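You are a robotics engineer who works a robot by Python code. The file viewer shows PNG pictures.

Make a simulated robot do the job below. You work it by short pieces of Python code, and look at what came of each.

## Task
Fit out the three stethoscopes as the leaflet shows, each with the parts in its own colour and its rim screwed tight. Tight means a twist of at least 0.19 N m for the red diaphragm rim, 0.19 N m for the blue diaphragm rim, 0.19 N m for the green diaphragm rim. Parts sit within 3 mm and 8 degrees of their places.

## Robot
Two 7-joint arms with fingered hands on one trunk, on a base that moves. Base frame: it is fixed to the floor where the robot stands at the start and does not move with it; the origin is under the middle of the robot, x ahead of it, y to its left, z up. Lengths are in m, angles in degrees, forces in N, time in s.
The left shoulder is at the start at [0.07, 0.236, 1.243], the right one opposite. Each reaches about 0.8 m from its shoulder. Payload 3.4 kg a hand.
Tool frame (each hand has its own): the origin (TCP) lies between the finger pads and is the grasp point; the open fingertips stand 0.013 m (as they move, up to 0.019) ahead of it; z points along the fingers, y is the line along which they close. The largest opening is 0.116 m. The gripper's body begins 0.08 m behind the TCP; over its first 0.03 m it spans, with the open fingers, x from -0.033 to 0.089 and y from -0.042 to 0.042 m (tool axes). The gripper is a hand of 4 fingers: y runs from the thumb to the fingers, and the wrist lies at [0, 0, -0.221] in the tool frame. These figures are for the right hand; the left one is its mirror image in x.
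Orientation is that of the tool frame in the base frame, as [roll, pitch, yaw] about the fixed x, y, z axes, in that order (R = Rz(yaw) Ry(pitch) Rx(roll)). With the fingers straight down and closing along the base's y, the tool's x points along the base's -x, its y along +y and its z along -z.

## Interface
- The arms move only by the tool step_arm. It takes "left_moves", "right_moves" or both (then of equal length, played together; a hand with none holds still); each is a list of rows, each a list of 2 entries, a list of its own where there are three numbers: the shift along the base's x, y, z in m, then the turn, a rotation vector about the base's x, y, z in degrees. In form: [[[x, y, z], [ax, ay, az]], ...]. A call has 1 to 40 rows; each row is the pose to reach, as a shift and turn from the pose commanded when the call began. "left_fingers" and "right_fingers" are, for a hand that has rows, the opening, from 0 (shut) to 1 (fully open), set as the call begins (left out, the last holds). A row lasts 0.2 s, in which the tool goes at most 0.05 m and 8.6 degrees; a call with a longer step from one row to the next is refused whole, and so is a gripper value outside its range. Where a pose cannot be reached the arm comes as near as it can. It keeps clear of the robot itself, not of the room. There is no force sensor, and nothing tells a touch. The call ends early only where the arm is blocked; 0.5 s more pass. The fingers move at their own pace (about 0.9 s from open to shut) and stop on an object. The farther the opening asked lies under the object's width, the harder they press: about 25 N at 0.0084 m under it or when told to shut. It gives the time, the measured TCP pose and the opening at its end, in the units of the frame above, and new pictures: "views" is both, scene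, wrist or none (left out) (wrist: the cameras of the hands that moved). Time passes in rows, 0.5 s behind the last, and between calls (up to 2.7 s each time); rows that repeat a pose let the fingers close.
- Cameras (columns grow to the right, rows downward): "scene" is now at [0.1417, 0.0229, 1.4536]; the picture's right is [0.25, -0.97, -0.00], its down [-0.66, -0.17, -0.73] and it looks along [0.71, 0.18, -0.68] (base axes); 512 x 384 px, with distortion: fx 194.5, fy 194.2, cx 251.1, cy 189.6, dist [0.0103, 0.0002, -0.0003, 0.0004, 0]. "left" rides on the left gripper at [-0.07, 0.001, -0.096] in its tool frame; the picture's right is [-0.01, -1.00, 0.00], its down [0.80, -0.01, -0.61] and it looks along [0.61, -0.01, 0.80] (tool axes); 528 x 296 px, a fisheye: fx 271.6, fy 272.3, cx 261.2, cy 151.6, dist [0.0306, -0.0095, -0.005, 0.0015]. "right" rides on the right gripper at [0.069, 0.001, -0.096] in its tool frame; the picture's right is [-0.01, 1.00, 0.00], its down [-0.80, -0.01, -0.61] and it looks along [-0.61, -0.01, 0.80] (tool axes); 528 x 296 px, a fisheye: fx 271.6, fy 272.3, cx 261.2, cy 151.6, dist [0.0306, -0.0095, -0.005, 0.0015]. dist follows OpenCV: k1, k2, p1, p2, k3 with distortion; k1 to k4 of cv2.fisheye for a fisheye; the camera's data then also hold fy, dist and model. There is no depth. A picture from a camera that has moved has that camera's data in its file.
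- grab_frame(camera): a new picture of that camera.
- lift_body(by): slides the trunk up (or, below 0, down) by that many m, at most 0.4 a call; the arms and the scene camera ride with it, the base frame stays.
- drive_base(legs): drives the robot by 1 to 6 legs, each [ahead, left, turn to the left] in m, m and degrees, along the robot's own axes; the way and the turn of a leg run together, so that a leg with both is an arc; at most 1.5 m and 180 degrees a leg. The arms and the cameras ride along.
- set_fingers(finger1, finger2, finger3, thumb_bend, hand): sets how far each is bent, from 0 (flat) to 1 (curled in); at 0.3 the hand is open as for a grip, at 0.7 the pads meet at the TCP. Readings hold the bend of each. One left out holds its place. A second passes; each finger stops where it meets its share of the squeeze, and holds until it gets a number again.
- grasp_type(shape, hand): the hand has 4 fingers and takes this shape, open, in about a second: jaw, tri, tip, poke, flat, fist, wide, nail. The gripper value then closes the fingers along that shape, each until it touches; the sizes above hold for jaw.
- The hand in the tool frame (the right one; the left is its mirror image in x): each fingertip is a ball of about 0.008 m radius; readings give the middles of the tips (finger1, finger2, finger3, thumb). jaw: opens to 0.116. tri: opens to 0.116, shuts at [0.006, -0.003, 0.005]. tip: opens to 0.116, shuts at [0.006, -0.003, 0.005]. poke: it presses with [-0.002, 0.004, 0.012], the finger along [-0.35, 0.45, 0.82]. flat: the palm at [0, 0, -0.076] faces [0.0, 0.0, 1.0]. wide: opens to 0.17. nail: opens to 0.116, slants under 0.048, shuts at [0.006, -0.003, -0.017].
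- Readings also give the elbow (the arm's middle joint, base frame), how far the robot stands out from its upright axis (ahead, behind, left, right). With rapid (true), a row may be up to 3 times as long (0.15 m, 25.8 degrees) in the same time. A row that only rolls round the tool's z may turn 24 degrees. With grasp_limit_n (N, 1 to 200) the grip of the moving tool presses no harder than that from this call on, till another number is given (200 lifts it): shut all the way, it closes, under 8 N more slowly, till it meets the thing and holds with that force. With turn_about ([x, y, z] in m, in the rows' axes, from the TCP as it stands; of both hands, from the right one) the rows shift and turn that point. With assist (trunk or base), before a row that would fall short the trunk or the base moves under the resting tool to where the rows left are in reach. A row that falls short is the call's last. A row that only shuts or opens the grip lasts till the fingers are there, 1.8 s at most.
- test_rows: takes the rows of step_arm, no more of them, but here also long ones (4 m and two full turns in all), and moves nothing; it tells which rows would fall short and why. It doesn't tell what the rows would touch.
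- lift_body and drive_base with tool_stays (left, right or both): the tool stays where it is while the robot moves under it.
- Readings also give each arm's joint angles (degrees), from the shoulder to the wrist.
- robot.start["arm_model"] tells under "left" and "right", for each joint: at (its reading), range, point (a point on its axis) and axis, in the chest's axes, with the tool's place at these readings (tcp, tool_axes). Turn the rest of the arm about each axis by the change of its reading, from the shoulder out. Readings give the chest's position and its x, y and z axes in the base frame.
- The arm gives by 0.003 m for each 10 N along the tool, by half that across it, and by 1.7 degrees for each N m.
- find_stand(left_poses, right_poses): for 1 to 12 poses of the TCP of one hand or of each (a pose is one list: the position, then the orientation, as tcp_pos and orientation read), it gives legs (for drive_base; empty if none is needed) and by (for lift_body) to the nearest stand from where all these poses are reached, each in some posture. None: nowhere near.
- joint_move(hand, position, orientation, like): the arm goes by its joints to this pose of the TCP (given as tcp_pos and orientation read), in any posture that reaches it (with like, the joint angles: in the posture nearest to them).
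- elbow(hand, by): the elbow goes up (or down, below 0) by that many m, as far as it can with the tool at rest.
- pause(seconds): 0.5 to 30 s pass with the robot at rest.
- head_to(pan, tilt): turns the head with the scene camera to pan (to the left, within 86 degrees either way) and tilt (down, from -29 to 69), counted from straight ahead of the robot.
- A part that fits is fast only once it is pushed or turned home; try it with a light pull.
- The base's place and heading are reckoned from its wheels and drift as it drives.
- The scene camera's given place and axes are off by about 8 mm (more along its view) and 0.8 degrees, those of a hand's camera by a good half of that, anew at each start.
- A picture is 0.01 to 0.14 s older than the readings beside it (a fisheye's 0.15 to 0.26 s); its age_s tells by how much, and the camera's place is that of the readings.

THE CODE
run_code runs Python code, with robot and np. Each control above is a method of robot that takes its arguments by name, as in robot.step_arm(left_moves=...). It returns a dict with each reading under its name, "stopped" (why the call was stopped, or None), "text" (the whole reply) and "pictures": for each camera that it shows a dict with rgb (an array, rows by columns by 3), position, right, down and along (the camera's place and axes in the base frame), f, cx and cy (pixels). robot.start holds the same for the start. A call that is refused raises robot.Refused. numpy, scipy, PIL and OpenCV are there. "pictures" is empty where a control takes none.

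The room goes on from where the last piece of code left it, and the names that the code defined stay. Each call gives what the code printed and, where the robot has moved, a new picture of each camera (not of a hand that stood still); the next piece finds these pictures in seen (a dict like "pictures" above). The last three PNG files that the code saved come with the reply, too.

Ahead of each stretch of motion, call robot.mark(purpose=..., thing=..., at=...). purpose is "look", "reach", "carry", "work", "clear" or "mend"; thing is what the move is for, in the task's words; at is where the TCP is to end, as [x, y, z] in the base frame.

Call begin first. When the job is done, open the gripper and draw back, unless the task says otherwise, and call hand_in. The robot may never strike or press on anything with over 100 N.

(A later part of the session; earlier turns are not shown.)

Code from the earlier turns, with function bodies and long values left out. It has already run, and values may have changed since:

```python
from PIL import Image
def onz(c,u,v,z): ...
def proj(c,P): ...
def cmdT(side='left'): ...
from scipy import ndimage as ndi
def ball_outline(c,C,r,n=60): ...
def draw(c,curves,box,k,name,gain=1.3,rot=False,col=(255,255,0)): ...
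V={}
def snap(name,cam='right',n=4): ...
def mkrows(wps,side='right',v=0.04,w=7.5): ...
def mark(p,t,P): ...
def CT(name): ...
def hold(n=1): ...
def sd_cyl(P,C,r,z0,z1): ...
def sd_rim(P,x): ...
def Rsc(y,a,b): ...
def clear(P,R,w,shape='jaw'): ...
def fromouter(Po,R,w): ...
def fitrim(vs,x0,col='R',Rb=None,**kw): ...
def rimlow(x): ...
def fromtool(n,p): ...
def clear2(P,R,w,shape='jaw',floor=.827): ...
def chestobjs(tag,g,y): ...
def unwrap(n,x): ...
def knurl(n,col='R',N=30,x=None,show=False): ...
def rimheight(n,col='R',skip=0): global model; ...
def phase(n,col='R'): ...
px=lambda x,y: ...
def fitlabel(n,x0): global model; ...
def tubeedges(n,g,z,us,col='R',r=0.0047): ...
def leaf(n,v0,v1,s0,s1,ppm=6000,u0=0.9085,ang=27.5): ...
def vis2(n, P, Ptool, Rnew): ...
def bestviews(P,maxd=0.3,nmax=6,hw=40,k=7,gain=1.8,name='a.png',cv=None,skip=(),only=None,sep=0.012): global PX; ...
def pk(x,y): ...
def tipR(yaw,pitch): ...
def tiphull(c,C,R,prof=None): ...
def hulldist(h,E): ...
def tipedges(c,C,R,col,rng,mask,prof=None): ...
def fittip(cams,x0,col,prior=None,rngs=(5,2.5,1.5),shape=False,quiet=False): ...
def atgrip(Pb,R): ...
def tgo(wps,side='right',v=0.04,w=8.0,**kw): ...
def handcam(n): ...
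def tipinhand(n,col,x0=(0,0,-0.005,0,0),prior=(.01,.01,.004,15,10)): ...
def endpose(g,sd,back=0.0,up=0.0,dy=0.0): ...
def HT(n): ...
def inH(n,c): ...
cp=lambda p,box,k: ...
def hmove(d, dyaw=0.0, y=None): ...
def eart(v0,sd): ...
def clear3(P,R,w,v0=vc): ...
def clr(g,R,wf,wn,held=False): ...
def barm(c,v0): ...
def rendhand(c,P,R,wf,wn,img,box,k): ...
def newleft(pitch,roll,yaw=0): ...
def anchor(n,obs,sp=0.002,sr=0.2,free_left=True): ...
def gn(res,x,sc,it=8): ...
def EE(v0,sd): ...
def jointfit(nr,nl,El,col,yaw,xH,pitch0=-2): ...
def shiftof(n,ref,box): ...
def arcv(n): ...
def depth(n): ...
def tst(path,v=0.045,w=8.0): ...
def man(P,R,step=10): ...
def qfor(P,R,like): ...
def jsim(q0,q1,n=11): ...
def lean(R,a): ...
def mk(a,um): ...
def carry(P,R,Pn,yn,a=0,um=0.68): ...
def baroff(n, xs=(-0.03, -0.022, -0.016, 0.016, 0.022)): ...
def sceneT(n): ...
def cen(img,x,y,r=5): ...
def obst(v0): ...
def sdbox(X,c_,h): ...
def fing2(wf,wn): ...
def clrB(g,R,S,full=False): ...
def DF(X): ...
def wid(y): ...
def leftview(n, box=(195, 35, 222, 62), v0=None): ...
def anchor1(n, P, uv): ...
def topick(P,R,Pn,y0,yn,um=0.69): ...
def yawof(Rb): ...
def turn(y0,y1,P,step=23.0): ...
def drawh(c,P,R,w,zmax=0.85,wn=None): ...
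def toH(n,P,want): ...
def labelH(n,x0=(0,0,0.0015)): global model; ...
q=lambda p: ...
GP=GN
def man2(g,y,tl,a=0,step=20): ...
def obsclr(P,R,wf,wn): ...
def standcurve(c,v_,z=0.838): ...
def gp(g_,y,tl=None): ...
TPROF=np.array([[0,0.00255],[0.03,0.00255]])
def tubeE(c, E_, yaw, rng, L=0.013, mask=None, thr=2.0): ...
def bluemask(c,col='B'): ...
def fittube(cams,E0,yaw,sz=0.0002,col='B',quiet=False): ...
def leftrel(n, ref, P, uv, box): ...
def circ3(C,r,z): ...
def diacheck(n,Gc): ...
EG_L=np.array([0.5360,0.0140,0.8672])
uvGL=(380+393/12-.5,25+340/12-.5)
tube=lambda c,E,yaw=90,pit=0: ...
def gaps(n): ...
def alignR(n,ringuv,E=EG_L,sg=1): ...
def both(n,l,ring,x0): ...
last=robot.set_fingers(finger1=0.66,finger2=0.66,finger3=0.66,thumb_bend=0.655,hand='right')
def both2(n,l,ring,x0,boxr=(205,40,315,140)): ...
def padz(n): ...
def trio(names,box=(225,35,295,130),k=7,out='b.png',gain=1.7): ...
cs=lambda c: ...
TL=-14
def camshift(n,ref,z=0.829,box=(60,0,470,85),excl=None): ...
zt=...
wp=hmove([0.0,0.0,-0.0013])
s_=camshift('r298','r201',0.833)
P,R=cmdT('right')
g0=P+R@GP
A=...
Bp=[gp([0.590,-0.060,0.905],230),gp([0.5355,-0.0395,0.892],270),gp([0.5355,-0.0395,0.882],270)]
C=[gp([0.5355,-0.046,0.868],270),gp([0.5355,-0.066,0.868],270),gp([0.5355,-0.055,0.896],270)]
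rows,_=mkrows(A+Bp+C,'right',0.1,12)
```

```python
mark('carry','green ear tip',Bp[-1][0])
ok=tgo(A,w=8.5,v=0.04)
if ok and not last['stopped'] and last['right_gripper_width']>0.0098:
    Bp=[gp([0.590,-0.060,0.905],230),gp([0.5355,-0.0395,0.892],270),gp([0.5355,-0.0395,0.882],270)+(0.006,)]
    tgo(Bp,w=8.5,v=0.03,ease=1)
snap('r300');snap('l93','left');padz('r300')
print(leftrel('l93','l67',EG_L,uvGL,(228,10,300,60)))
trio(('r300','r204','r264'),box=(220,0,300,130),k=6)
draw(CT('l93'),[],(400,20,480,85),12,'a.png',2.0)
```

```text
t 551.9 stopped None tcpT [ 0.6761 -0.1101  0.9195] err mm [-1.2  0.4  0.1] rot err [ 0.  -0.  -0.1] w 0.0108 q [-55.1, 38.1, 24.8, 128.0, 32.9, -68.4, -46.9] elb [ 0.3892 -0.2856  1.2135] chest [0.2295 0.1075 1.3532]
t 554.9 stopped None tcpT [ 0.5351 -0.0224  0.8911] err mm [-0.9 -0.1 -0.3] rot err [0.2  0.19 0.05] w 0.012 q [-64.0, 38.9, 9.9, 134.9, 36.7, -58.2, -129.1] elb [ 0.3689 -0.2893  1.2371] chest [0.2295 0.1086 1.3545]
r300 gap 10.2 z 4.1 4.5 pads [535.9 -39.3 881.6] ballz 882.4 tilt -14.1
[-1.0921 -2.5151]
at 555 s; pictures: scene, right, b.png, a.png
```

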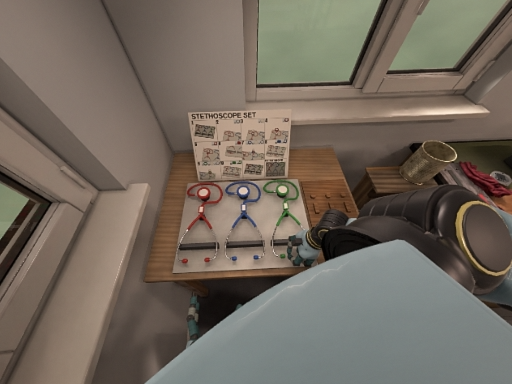

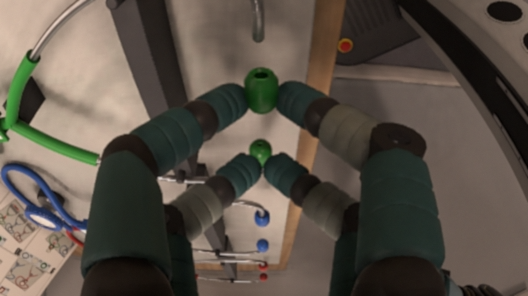

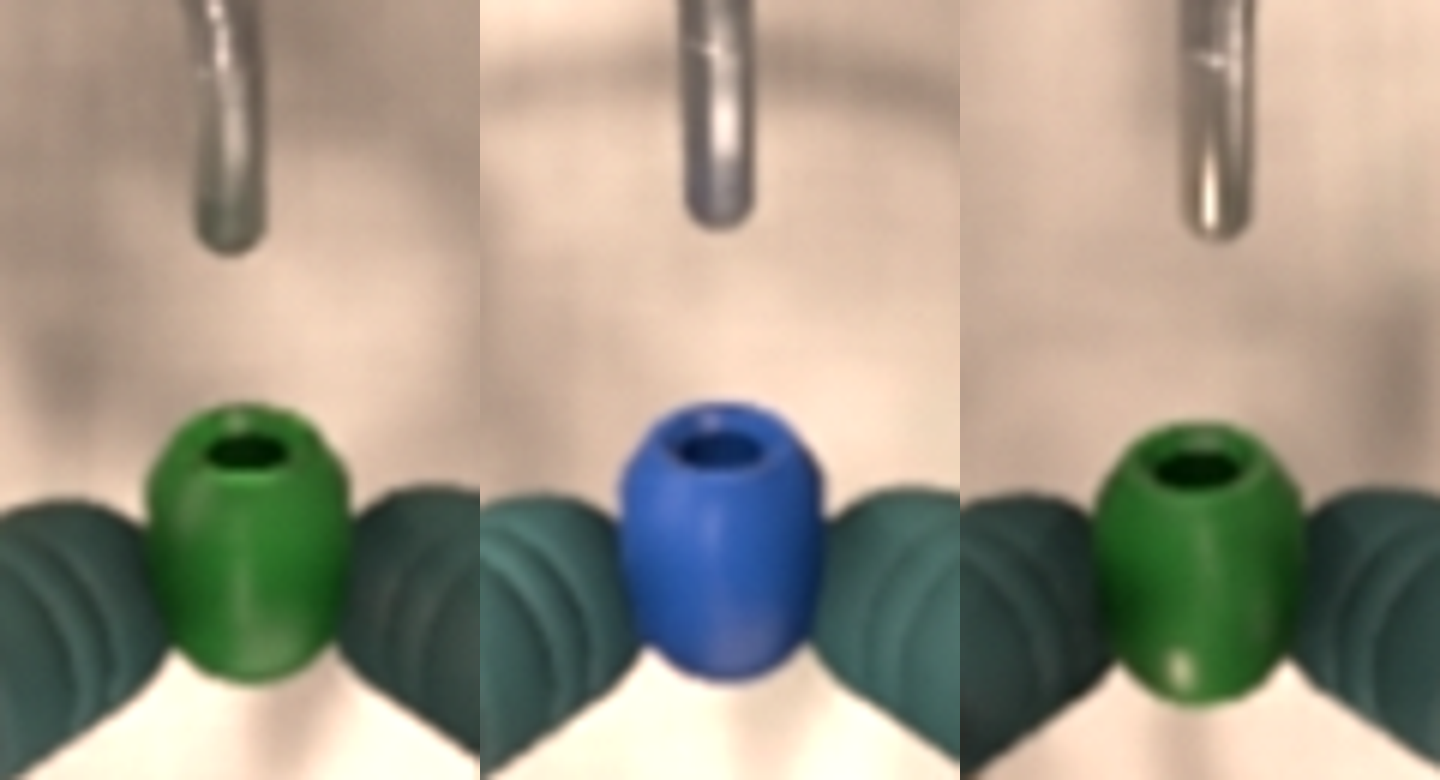

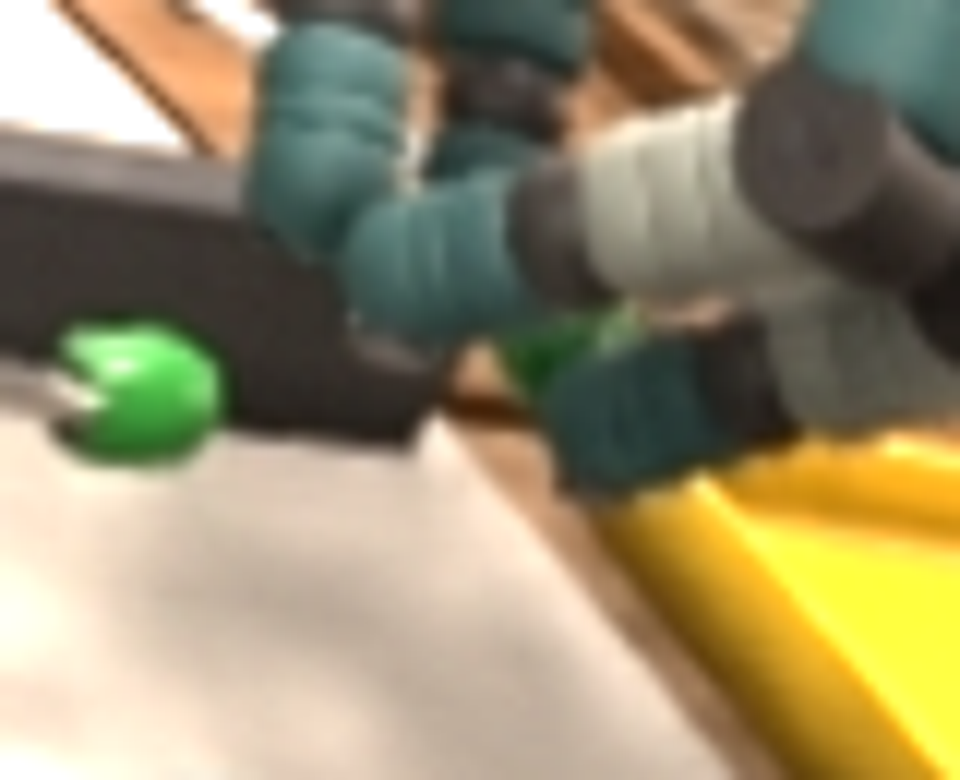

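```python
E,yw,Es=fittube([CT('r300')],[0.5355,-0.0605,0.8672],-90,col='G')
RH,pH=HT('r300');print(np.round(RH.T@(E-pH)*1e3,1))
Eb,ywb,_=fittube([CT('r204')],[0.5355,0.1078,0.8672],-90,col='B');RHb,pHb=HT('r204');print(np.round(RHb.T@(Eb-pHb)*1e3,1))
for n in ('r205','r206'):
    Eb,ywb,_=fittube([CT(n)],Eb,-90,col='B');RHb,pHb=HT(n);print(n,np.round(RHb.T@(Eb-pHb)*1e3,1))
c=CT('r300');draw(c,[tiphull(c,E,tipR(yw,0),TPROF)],(220,0,300,130),7,'a.png',1.5)
trio(('r205','r206','r207'),box=(225,20,295,130))
# the right end as seen in earlier views
for n in ('r289','r286','r281'):
    c=CT(n);print(n,np.round(proj(c,np.array([0.5355,-0.0605,0.8672])),1))
c=CT('r289');draw(c,[tiphull(c,np.array([0.5355,-0.0605,0.8672]),tipR(-90,0),TPROF),tiphull(c,E,tipR(-90,0),TPROF)],(240,130,300,190),12,'c.png',1.5)
```

```text
tube end [536.3 -59.1 867.2] yaw -90.9 scale 0.89 [54]
[ 19.8   0.4 -14.3]
tube end [535.5 107.7 867.2] yaw -90.0 scale 0.92 [63]
[ 21.9  -0.2 -14.3]
tube end [535.4 107.9 867.2] yaw -90.0 scale 0.93 [56]
r205 [17.   0.1 -0.6]
tube end [534.7 108.9 867.2] yaw -89.9 scale 0.94 [29]
r206 [10.  -0.4  1.1]
r289 [[260.8 148.2]]
r286 [[260.9 182.1]]
r281 [[261.  164.2]]
at 555 s; pictures: a.png, b.png, c.png
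```

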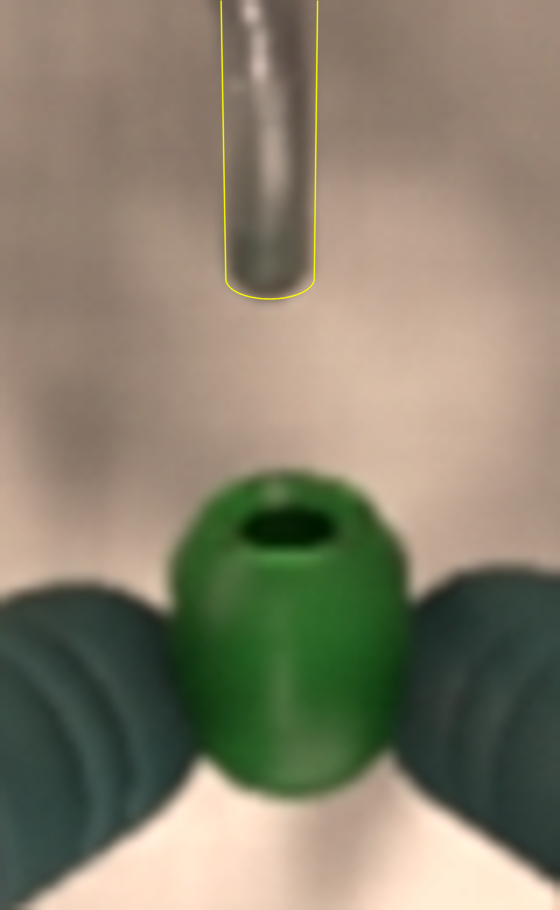

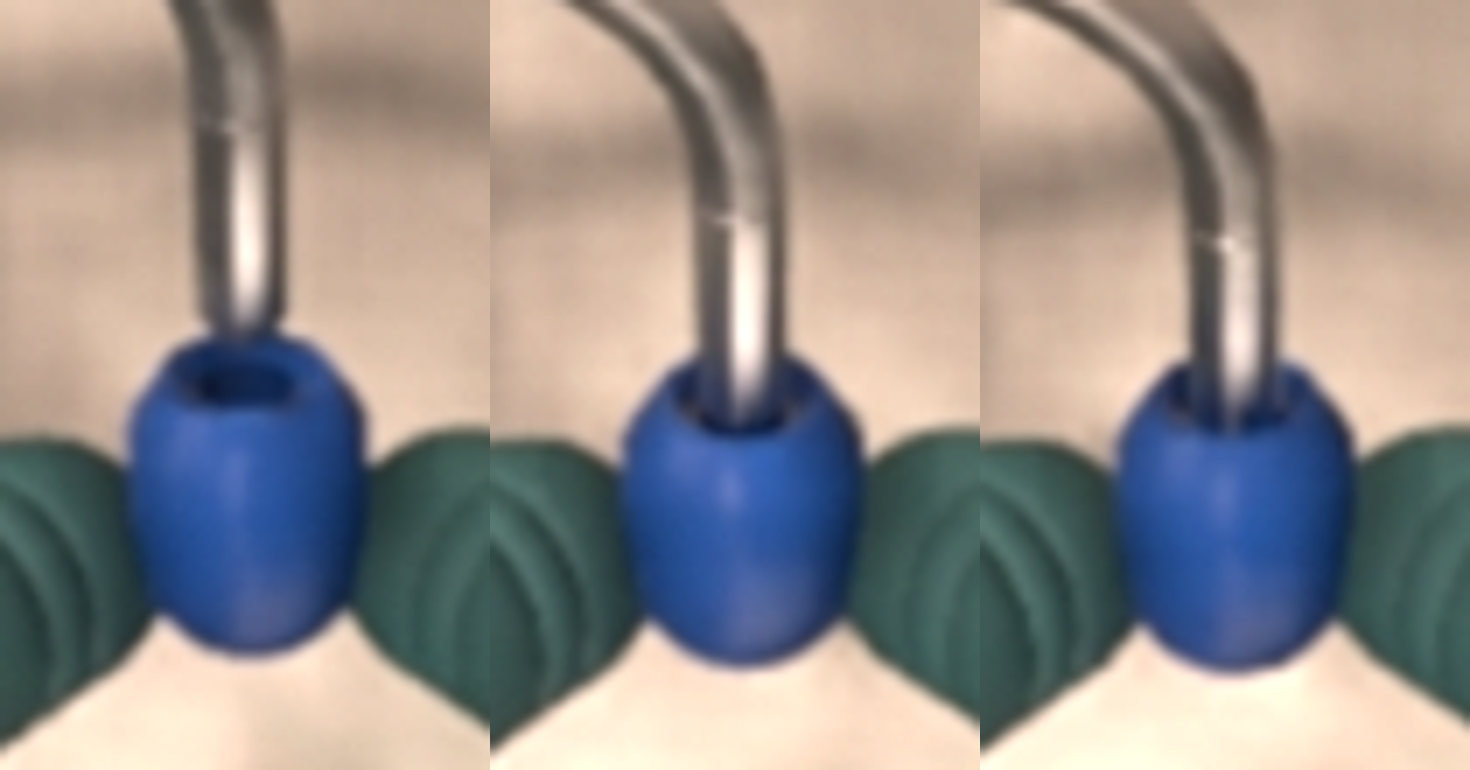

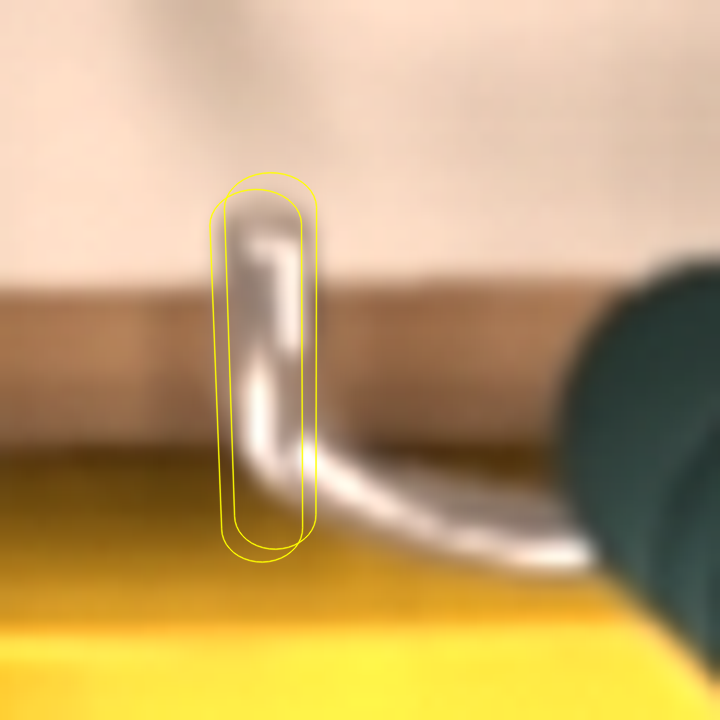

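```python
cl=CT('l92');ER=np.array([0.536,-0.0602,0.8672])
TP2=np.array([[0,0.0026],[0.016,0.0026]])
im1=draw(cl,[tiphull(cl,ER,tipR(-90,0),TP2)],(440,45,470,70),24,None,1.4)
print(leftrel('l66','l67',EG_L,uvGL,(228,10,300,60)))
c6=CT('l66');im2=draw(c6,[tiphull(c6,ER,tipR(-90,0),TP2)],(440,45,470,70),24,None,1.4)
o=Image.new('RGB',(1440,600));o.paste(im1,(0,0));o.paste(im2,(720,0));o.save('a.png')
draw(c6,[tiphull(c6,ER,tipR(-90,0),TP2),tiphull(c6,EG_L,tipR(90,0),TP2)],(385,35,470,70),16,'b.png',1.4)
```

```text
[-1.124  -2.4944]
at 555 s; pictures: a.png, b.png
```

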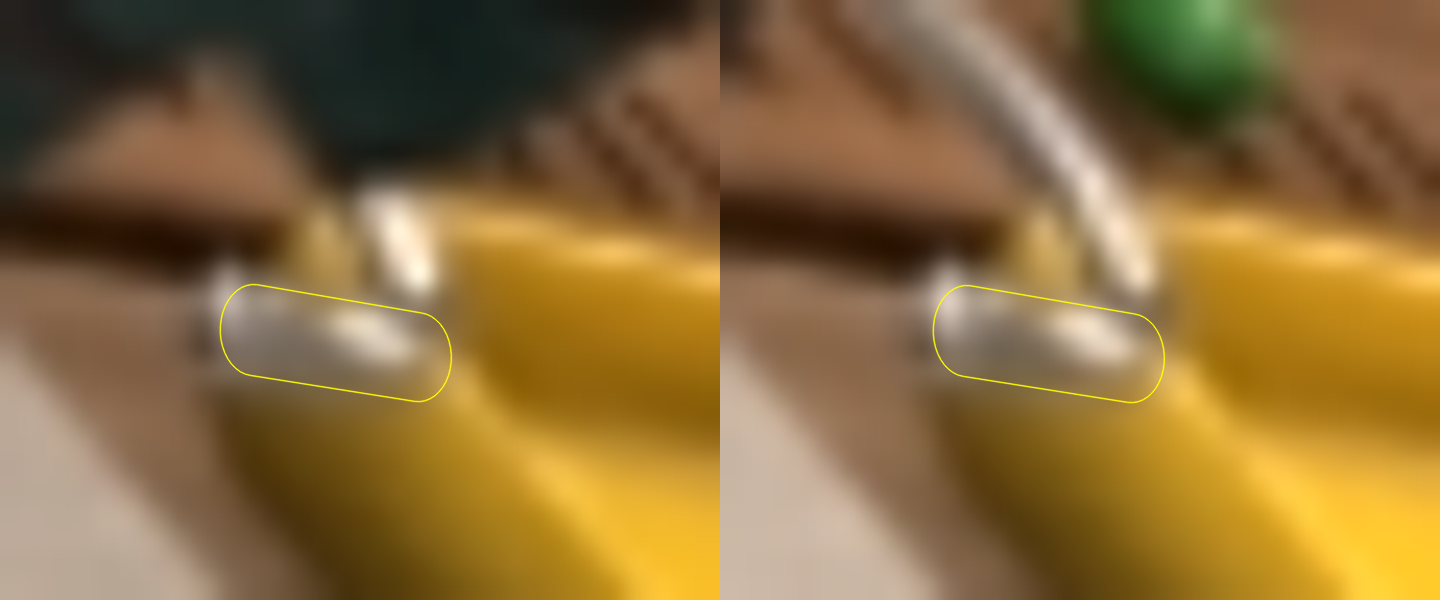

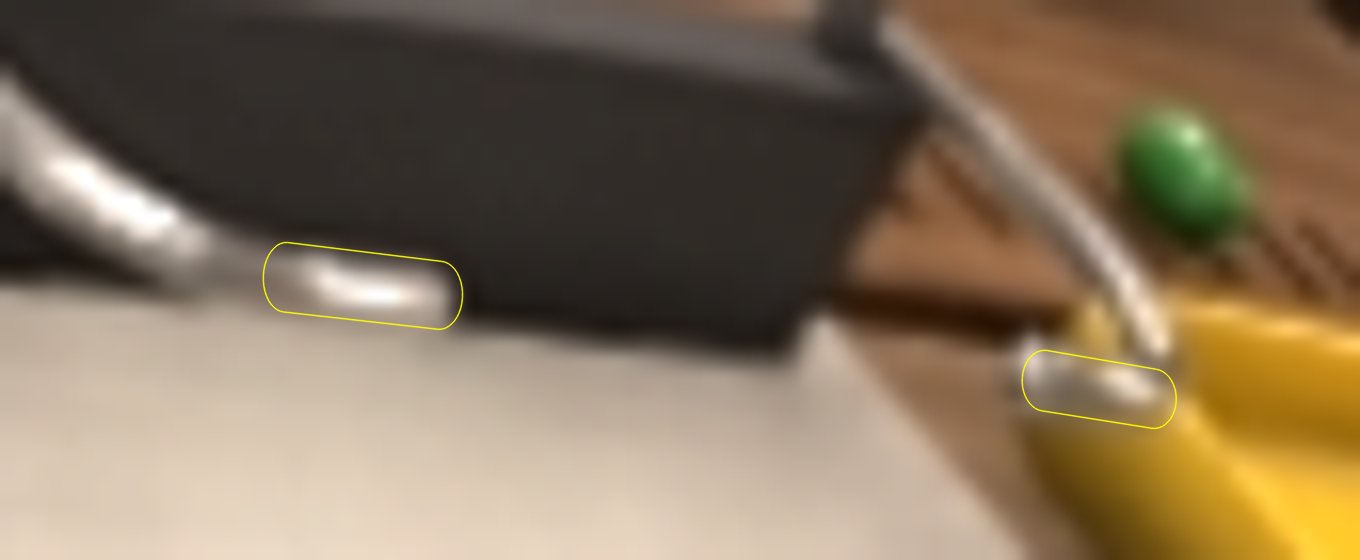

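```python
wp=hmove([0.0026,0.0005,-0.0139]);mark('carry','green ear tip',wp[0])
tgo([wp+(0.006,)],ease=1)
snap('r301');snap('l94','left');padz('r301')
print(leftrel('l94','l67',EG_L,uvGL,(228,10,300,60)))
E1,yw,Es=fittube([CT('r301')],E,-90,col='G')
RH,pH=HT('r301');print(np.round(RH.T@(E1-pH)*1e3,1))
trio(('r301','r205'),box=(225,20,295,130))
cl=CT('l94');Rt=RH@Rsc(0,0,TL);balls=[pH+Rt@(t-GP) for t in V['r301']['tips']]
draw(cl,[tiphull(cl,ER,tipR(-90,0),TP2),tiphull(cl,pH+RH@[0.0038,0,0],tipR(-90,0))]+[ball_outline(cl,b,0.008) for b in balls],(410,30,475,85),16,'a.png',2.0)
draw(cl,[],(410,30,475,85),16,'c.png',2.4)
```

```text
t 555.9 stopped None tcpT [ 0.536  -0.0229  0.8781] err mm [-0.5  1.9  0.6] rot err [0.2  0.1  0.02] w 0.012 q [-62.6, 39.0, 8.2, 132.1, 36.3, -56.5, -129.8] elb [ 0.3728 -0.291   1.2304] chest [0.2297 0.1086 1.3545]
r301 gap 10.2 z 4.1 4.5 pads [535.5 -42.4 867.8] ballz 868.7 tilt -14.1
[-1.1378 -2.5411]
tube end [535.1 -62.  867.2] yaw -90.1 scale 0.92 [68]
[19.6 -0.4 -0.6]
at 556 s; pictures: scene, right, b.png, a.png, c.png
```

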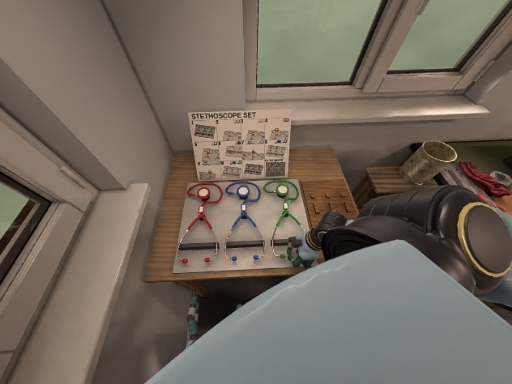

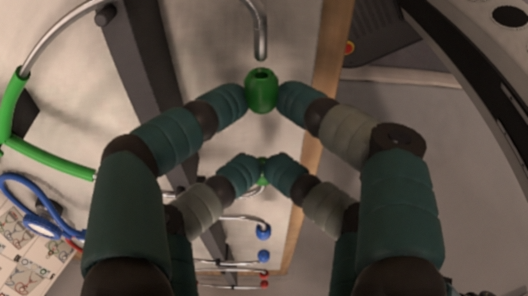

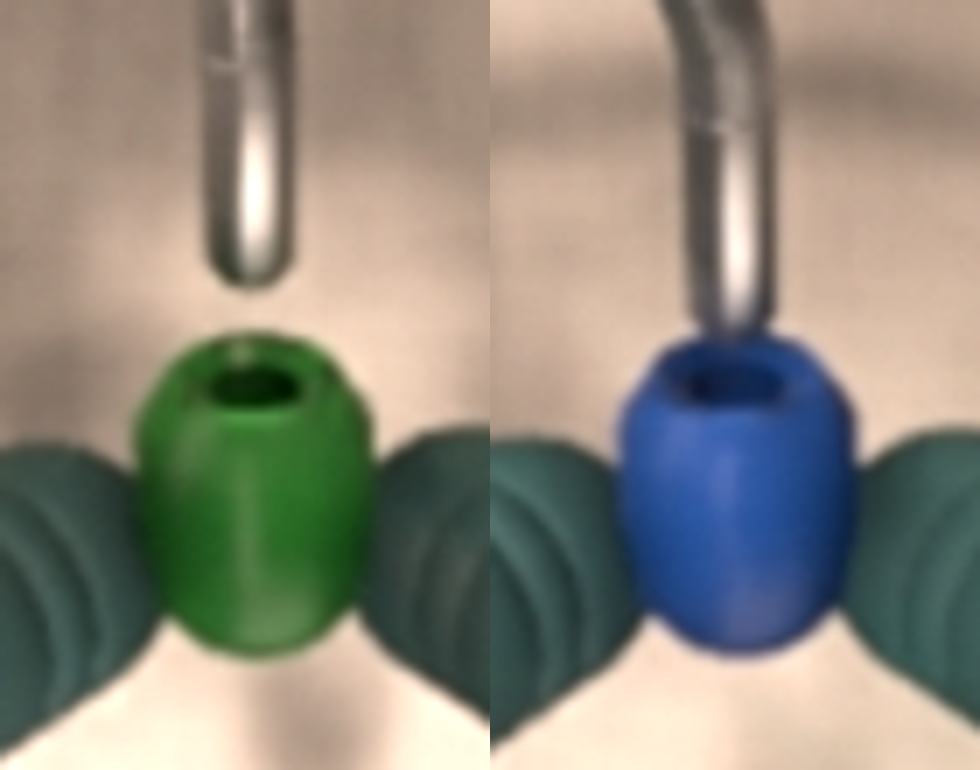

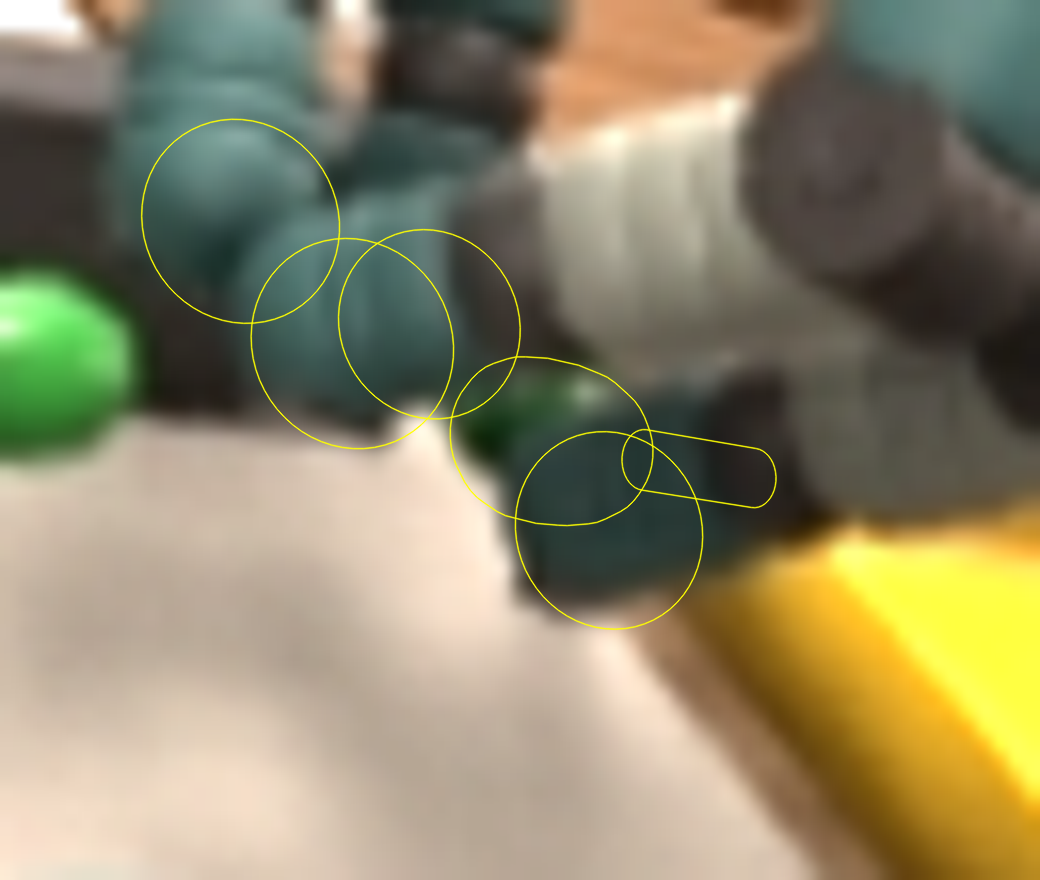

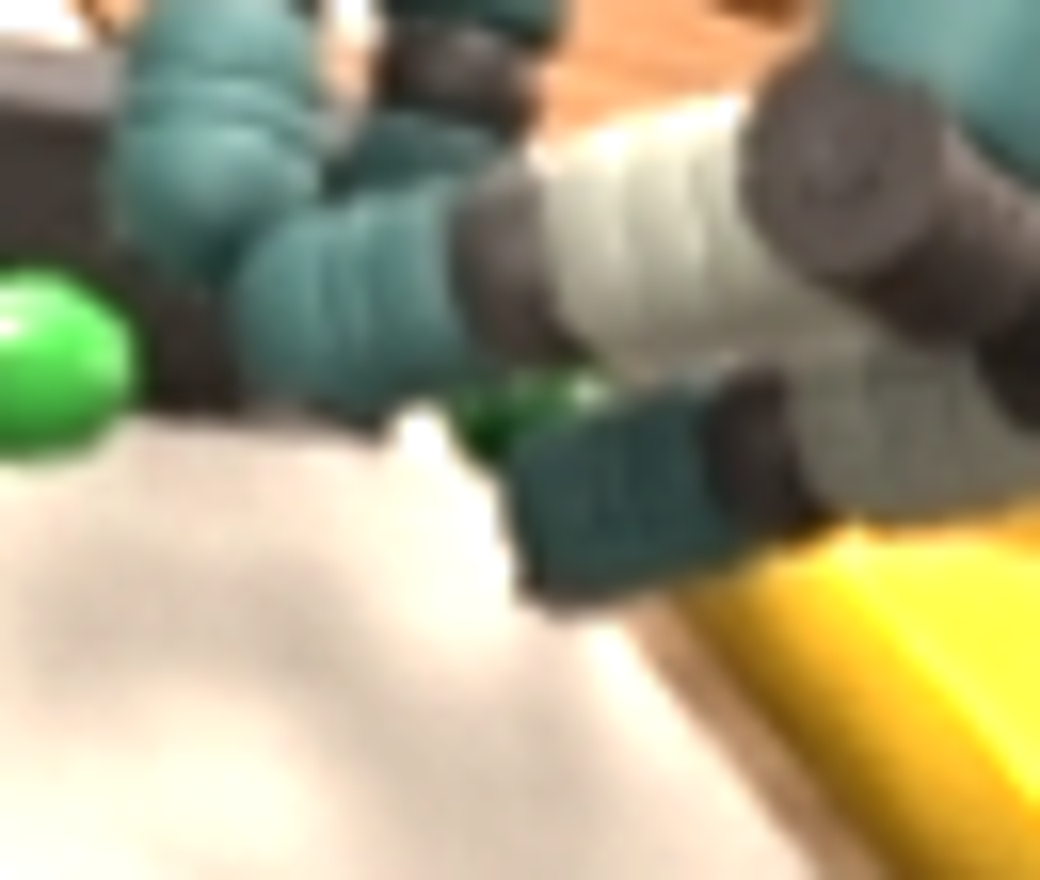

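```python
def duo(names,box,k,out,gain=1.8,vert=True):
    ims=[draw(V[k_],[],box,k,None,gain) for k_ in names]
    o=Image.new('RGB',(ims[0].width,sum(i.height for i in ims)))
    for j,i in enumerate(ims): o.paste(i,(0,j*i.height))
    o.save(out)
duo(('r301','r205'),(70,0,290,100),6,'a.png')
```

```text
at 556 s; pictures: a.png
```

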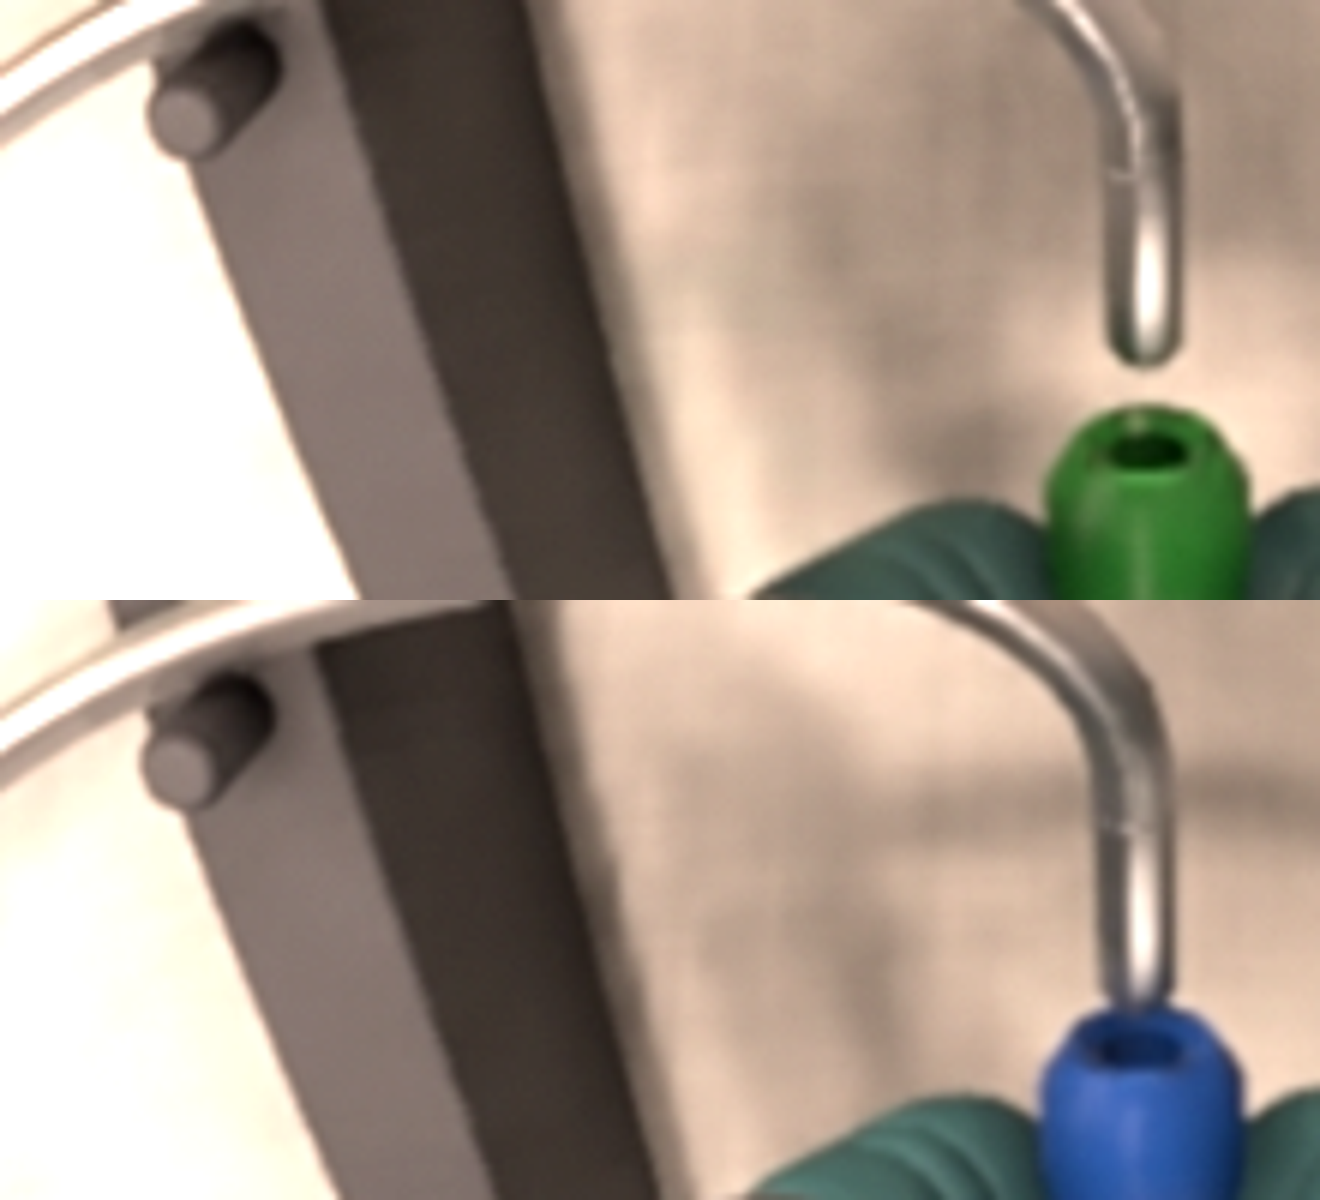

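```python
def px(x_,y_,box=(70,0),k=6): return np.array([box[0]+(x_+.5)/k-.5,box[1]+(y_+.5)/k-.5])
def edgepts(n,rows=(45,60,75,90)):
    a=V[n]['rgbf'].mean(2);out=[]
    for r in rows:
        p=ndi.gaussian_filter1d(a[r-1:r+2,90:200].mean(0),0.8);xs=np.arange(90,200,0.05);p=np.interp(xs,np.arange(90,200),p);g=ndi.gaussian_filter1d(p,14,order=1)
        i0=np.argmin(g);j=i0+200;i1=j+np.argmin(g[j:j+600]);out.append([(xs[i0],r),(xs[i1],r)])
    return np.array(out)
hb=handcam('r205');zb=-0.0006
pegb=np.array(onz(hb,*px(179,170),zb+0.0078)).reshape(-1)[:3];ringb=np.array(onz(hb,*px(1134,230),zb+0.0026)).reshape(-1)[:3]
eb=edgepts('r205');Xb=np.array([[np.array(onz(hb,*p,zb-0.0022)).reshape(-1)[:3] for p in r] for r in eb]);print(np.round(Xb[...,1]*1e3,2).T,pegb,ringb)
for n,pg,rg in (('r301',(187,121),(1143,177)),):
    h=handcam(n);e=edgepts(n)
    for dz in (-0.002,-0.001,0,0.001,0.002):
        p_=np.array(onz(h,*px(*pg),zb+dz+0.0078)).reshape(-1)[:3];r_=np.array(onz(h,*px(*rg),zb+dz+0.0026)).reshape(-1)[:3]
        X=np.array([[np.array(onz(h,*p,zb+dz-0.0022)).reshape(-1)[:3] for p in r] for r in e])
        print(dz,'peg',np.round((p_-pegb)*1e3,2),'ring',np.round((r_-ringb)*1e3,2),'bar',np.round((X-Xb)[...,1].mean(0)*1e3,2))
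```

```text
[[60.53 60.56 60.59 60.55]
 [47.69 47.64 47.56 47.69]] [0.0413 0.0527 0.0072] [0.029  0.0001 0.002 ]
-0.002 peg [ 2.09 -0.28 -2.  ] ring [ 2.38 -0.56 -2.  ] bar [-0.28 -0.3 ]
-0.001 peg [ 2.45 -0.94 -1.  ] ring [ 2.86 -0.56 -1.  ] bar [-0.96 -0.83]
0 peg [ 2.82 -1.6  -0.  ] ring [ 3.34 -0.56  0.  ] bar [-1.63 -1.36]
0.001 peg [ 3.19 -2.26  1.  ] ring [ 3.83 -0.56  1.  ] bar [-2.3  -1.89]
0.002 peg [ 3.55 -2.92  2.  ] ring [ 4.31 -0.56  2.  ] bar [-2.98 -2.42]
at 556 s; pictures: none, as the robot has not moved
```

```python
wp=hmove([0.0050,-0.0003,-0.0017]);mark('carry','green ear tip',wp[0])
tgo([wp+(0.003,),wp])
snap('r302');snap('l95','left');padz('r302')
def relpose(n,pg0,x0=0.0):
    # hand height and place from the bar's edges and the tube (against the blue view r205)
    h=handcam(n);e=edgepts(n)
    out=[]
    for dz in np.arange(-0.003,0.0031,0.0005):
        X=np.array([[np.array(onz(h,*p,zb+dz-0.0022)).reshape(-1)[:3] for p in r] for r in e]);out.append((dz,(X-Xb)[...,1].mean()))
    out=np.array(out);Et,_,_=fittube([h],[x0,0,-0.0006],0,col='G',quiet=True)
    yb=fittube([hb],[0.017,0,-0.0006],0,col='B',quiet=True)[0][1]
    dz=np.interp(-(Et[1]-yb),-out[:,1],out[:,0]);Et,_,_=fittube([h],[Et[0]+0.55*dz,Et[1],zb+dz],0,col='G',quiet=True)
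    print(n,'tube end in H',np.round(Et*1e3,1));return Et
relpose('r301',None,0.0196);Et=relpose('r302',None,0.0145)
trio(('r302','r205','r206'),box=(225,20,295,130))
```

```text
t 556.6 stopped None tcpT [ 0.5359 -0.0292  0.8762] err mm [-0.3  0.7  0.4] rot err [ 0.2   0.19 -0.05] w 0.012 q [-63.3, 39.3, 8.8, 131.4, 37.1, -55.5, -130.5] elb [ 0.3694 -0.2925  1.2357] chest [0.2296 0.1087 1.3545]
r302 gap 9.1 z 4.1 4.3 pads [535.5 -46.9 866.3] ballz 867.2 tilt -14.1
r301 tube end in H [18.6 -0.4 -2.3]
Traceback (most recent call last):
  File "code437", line 15, in <module>
    relpose('r301',None,0.0196);Et=relpose('r302',None,0.0145)
                                   ~~~~~~~^^^^^^^^^^^^^^^^^^^^
  File "code437", line 11, in relpose
    out=np.array(out);Et,_,_=fittube([h],[x0,0,-0.0006],0,col='G',quiet=True)
                             ~~~~~~~^^^^^^^^^^^^^^^^^^^^^^^^^^^^^^^^^^^^^^^^^
  File "code301", line 28, in fittube
    z=least_squares(res,z,diff_step=None,x_scale=[1,1,1,2,.05],jac=lambda z:np.stack([(res(z+e)-res(z-e))/(2*e.sum()) for e in np.diag([.05,.05,.05,.1,.005])],1)).x
      ~~~~~~~~~~~~~^^^^^^^^^^^^^^^^^^^^^^^^^^^^^^^^^^^^^^^^^^^^^^^^^^^^^^^^^^^^^^^^^^^^^^^^^^^^^^^^^^^^^^^^^^^^^^^^^^^^^^^^^^^^^^^^^^^^^^^^^^^^^^^^^^^^^^^^^^^^^^^
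  File "code301", line 26, in res
    pf=TPROF*[1,z[4]];r=np.concatenate([hulldist(tiphull(c,E0+z[:3]*1e-3,tipR(z[3],0),pf),e) for c,e in zip(cams,Es) if len(e)])
                        ~~~~~~~~~~~~~~^^^^^^^^^^^^^^^^^^^^^^^^^^^^^^^^^^^^^^^^^^^^^^^^^^^^^^^^^^^^^^^^^^^^^^^^^^^^^^^^^^^^^^^^^^
ValueError: need at least one array to concatenate
at 557 s; pictures: scene, right
```

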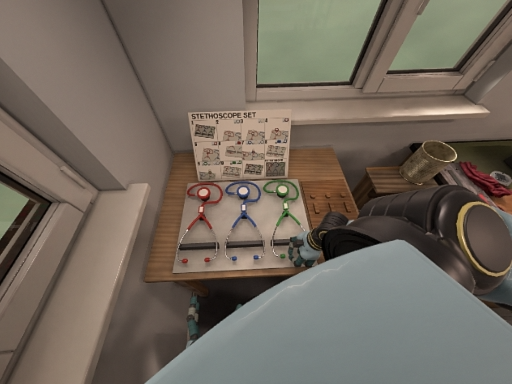

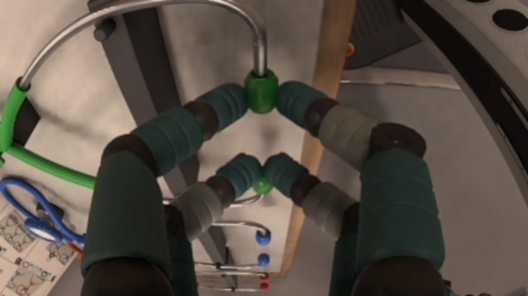

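```python
trio(('r302','r206','r207'),box=(225,20,295,130))
duo(('r302','r206'),(70,0,290,100),6,'a.png')
```

```text
at 557 s; pictures: b.png, a.png
```

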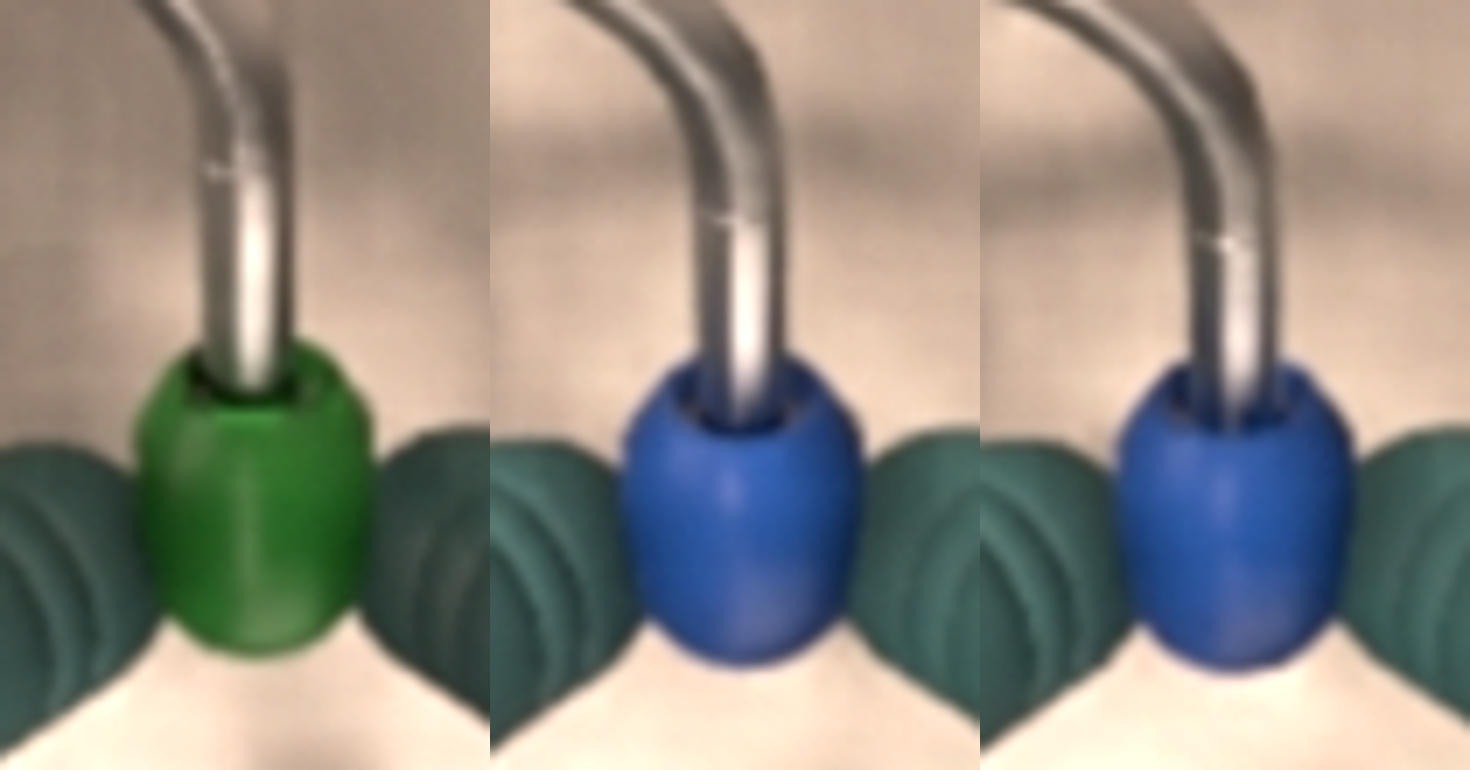

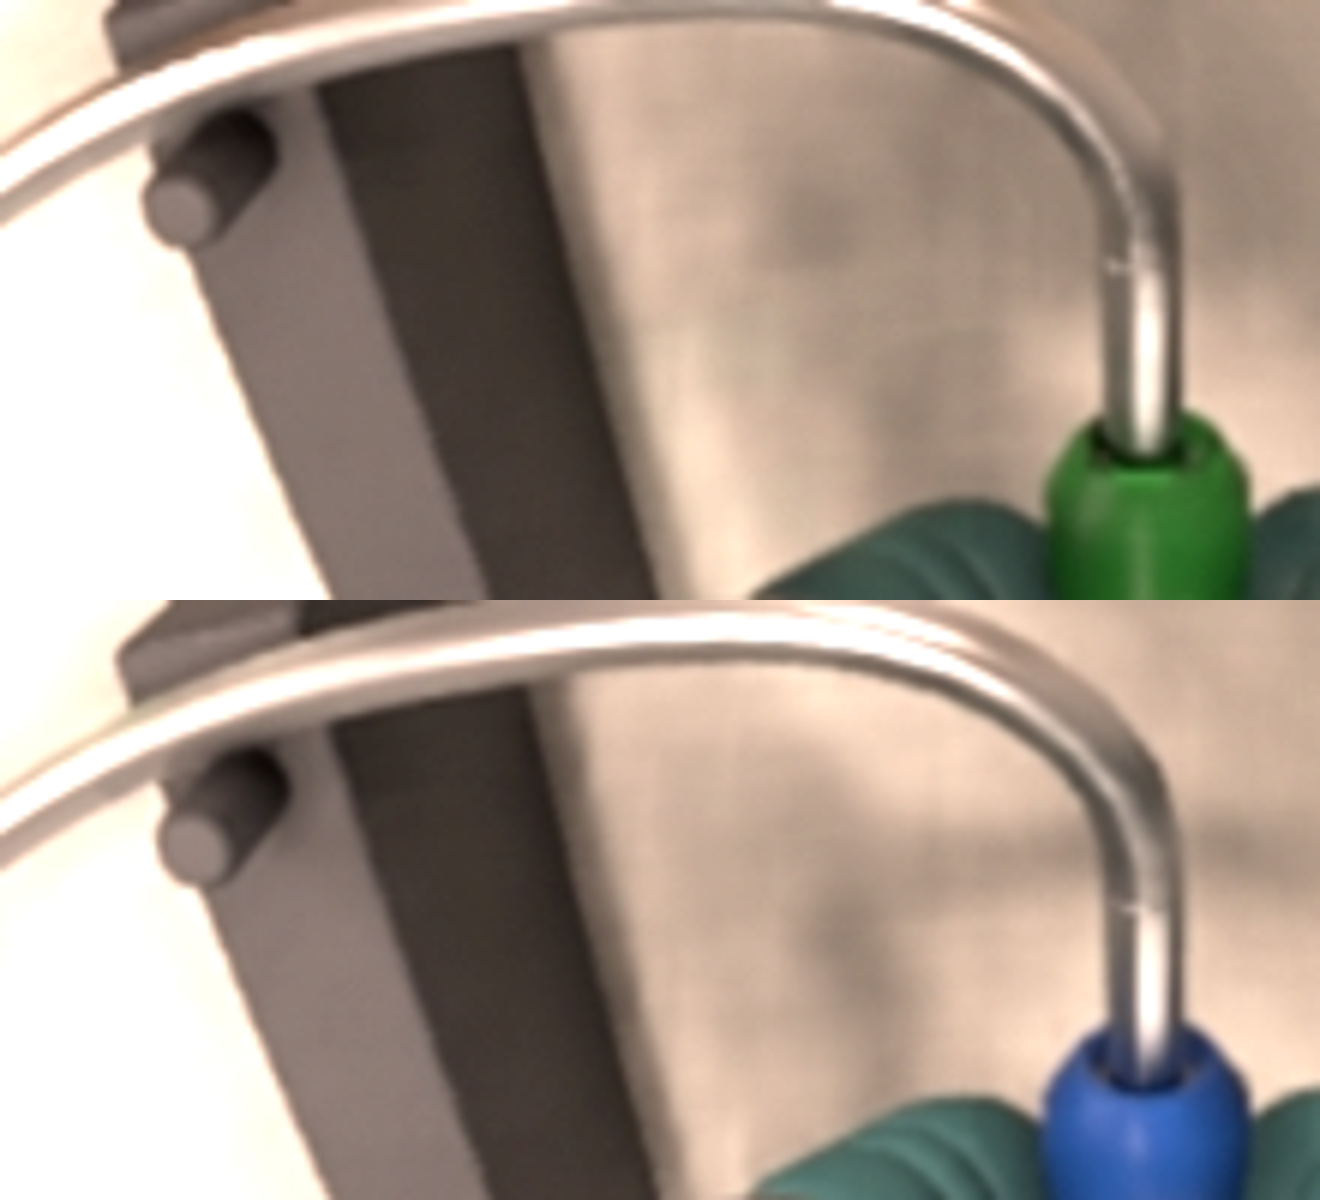

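```python
def tubey(n,row):
    a=V[n]['rgbf'].mean(2);p=a[row-2:row+3,245:280].mean(0);xs=np.arange(245,279,0.05);p=np.interp(xs,np.arange(245,280),p);g=ndi.gaussian_filter1d(p,10,order=1)
    i0=np.argmin(g[:260]);i1=380+np.argmax(g[380:]);return (xs[i0]+xs[i1])/2,xs[i1]-xs[i0]
def relpose(n,ringrow,trow):
    h=handcam(n);e=edgepts(n);cx_,w_=tubey(n,trow);cb,_=tubey('r205',52);yb=np.array(onz(hb,cb,52,zb)).reshape(-1)[1]
    out=[]
    for dz in np.arange(-0.004,0.0041,0.0005):
        X=np.array([[np.array(onz(h,*p,zb+dz-0.0022)).reshape(-1)[:3] for p in r] for r in e]);yt=np.array(onz(h,cx_,trow,zb+dz)).reshape(-1)[1]
        out.append((dz,(X-Xb)[...,1].mean()-(yt-yb),yt))
    out=np.array(out);dz=np.interp(0,-out[:,1],out[:,0]);r_=np.array(onz(h,cx_,ringrow,zb+dz+0.0026)).reshape(-1)[:3]
    print(n,'tube end in H',np.round(np.array([r_[0]-0.013,out[8,2],zb+dz])*1e3,1),'width',round(w_,1))
relpose('r205',20+127/7-.5,52);relpose('r301',20+66/7-.5,45);relpose('r302',20+172/7-.5,56);relpose('r206',20+219/7-.5,60);relpose('r207',20+243/7-.5,62);relpose('r208',35+287/7-.5,66)
```

```text
r205 tube end in H [16.1  0.1 -0.6] width 13.3
r301 tube end in H [18.6 -0.4 -2.3] width 13.2
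r302 tube end in H [14.5 -0.2  1.1] width 13.3
r206 tube end in H [12.2 -0.3  1.6] width 13.1
r207 tube end in H [11.7 -0.6  3.1] width 12.9
r208 tube end in H [ 0.6 -0.3  0. ] width 13.1
at 557 s; pictures: none, as the robot has not moved
```

```python
wp=hmove([0.0036,-0.0001,0.0008]);mark('work','green ear tip',wp[0])
tgo([wp+(0.002,),wp])
snap('r303');padz('r303')
trio(('r303','r207','r284'),box=(225,20,295,130))
```

```text
t 557.3 stopped None tcpT [ 0.5354 -0.0324  0.8761] err mm [-0.7  1.1 -0.5] rot err [0.2  0.1  0.02] w 0.012 q [-64.3, 38.6, 10.0, 131.9, 37.8, -55.6, -131.6] elb [ 0.3642 -0.2942  1.2352] chest [0.2296 0.1078 1.3522]
r303 gap 10.0 z 4.1 4.4 pads [536.8 -49.5 868.2] ballz 869.2 tilt -14.1
at 557 s; pictures: scene, b.png
```

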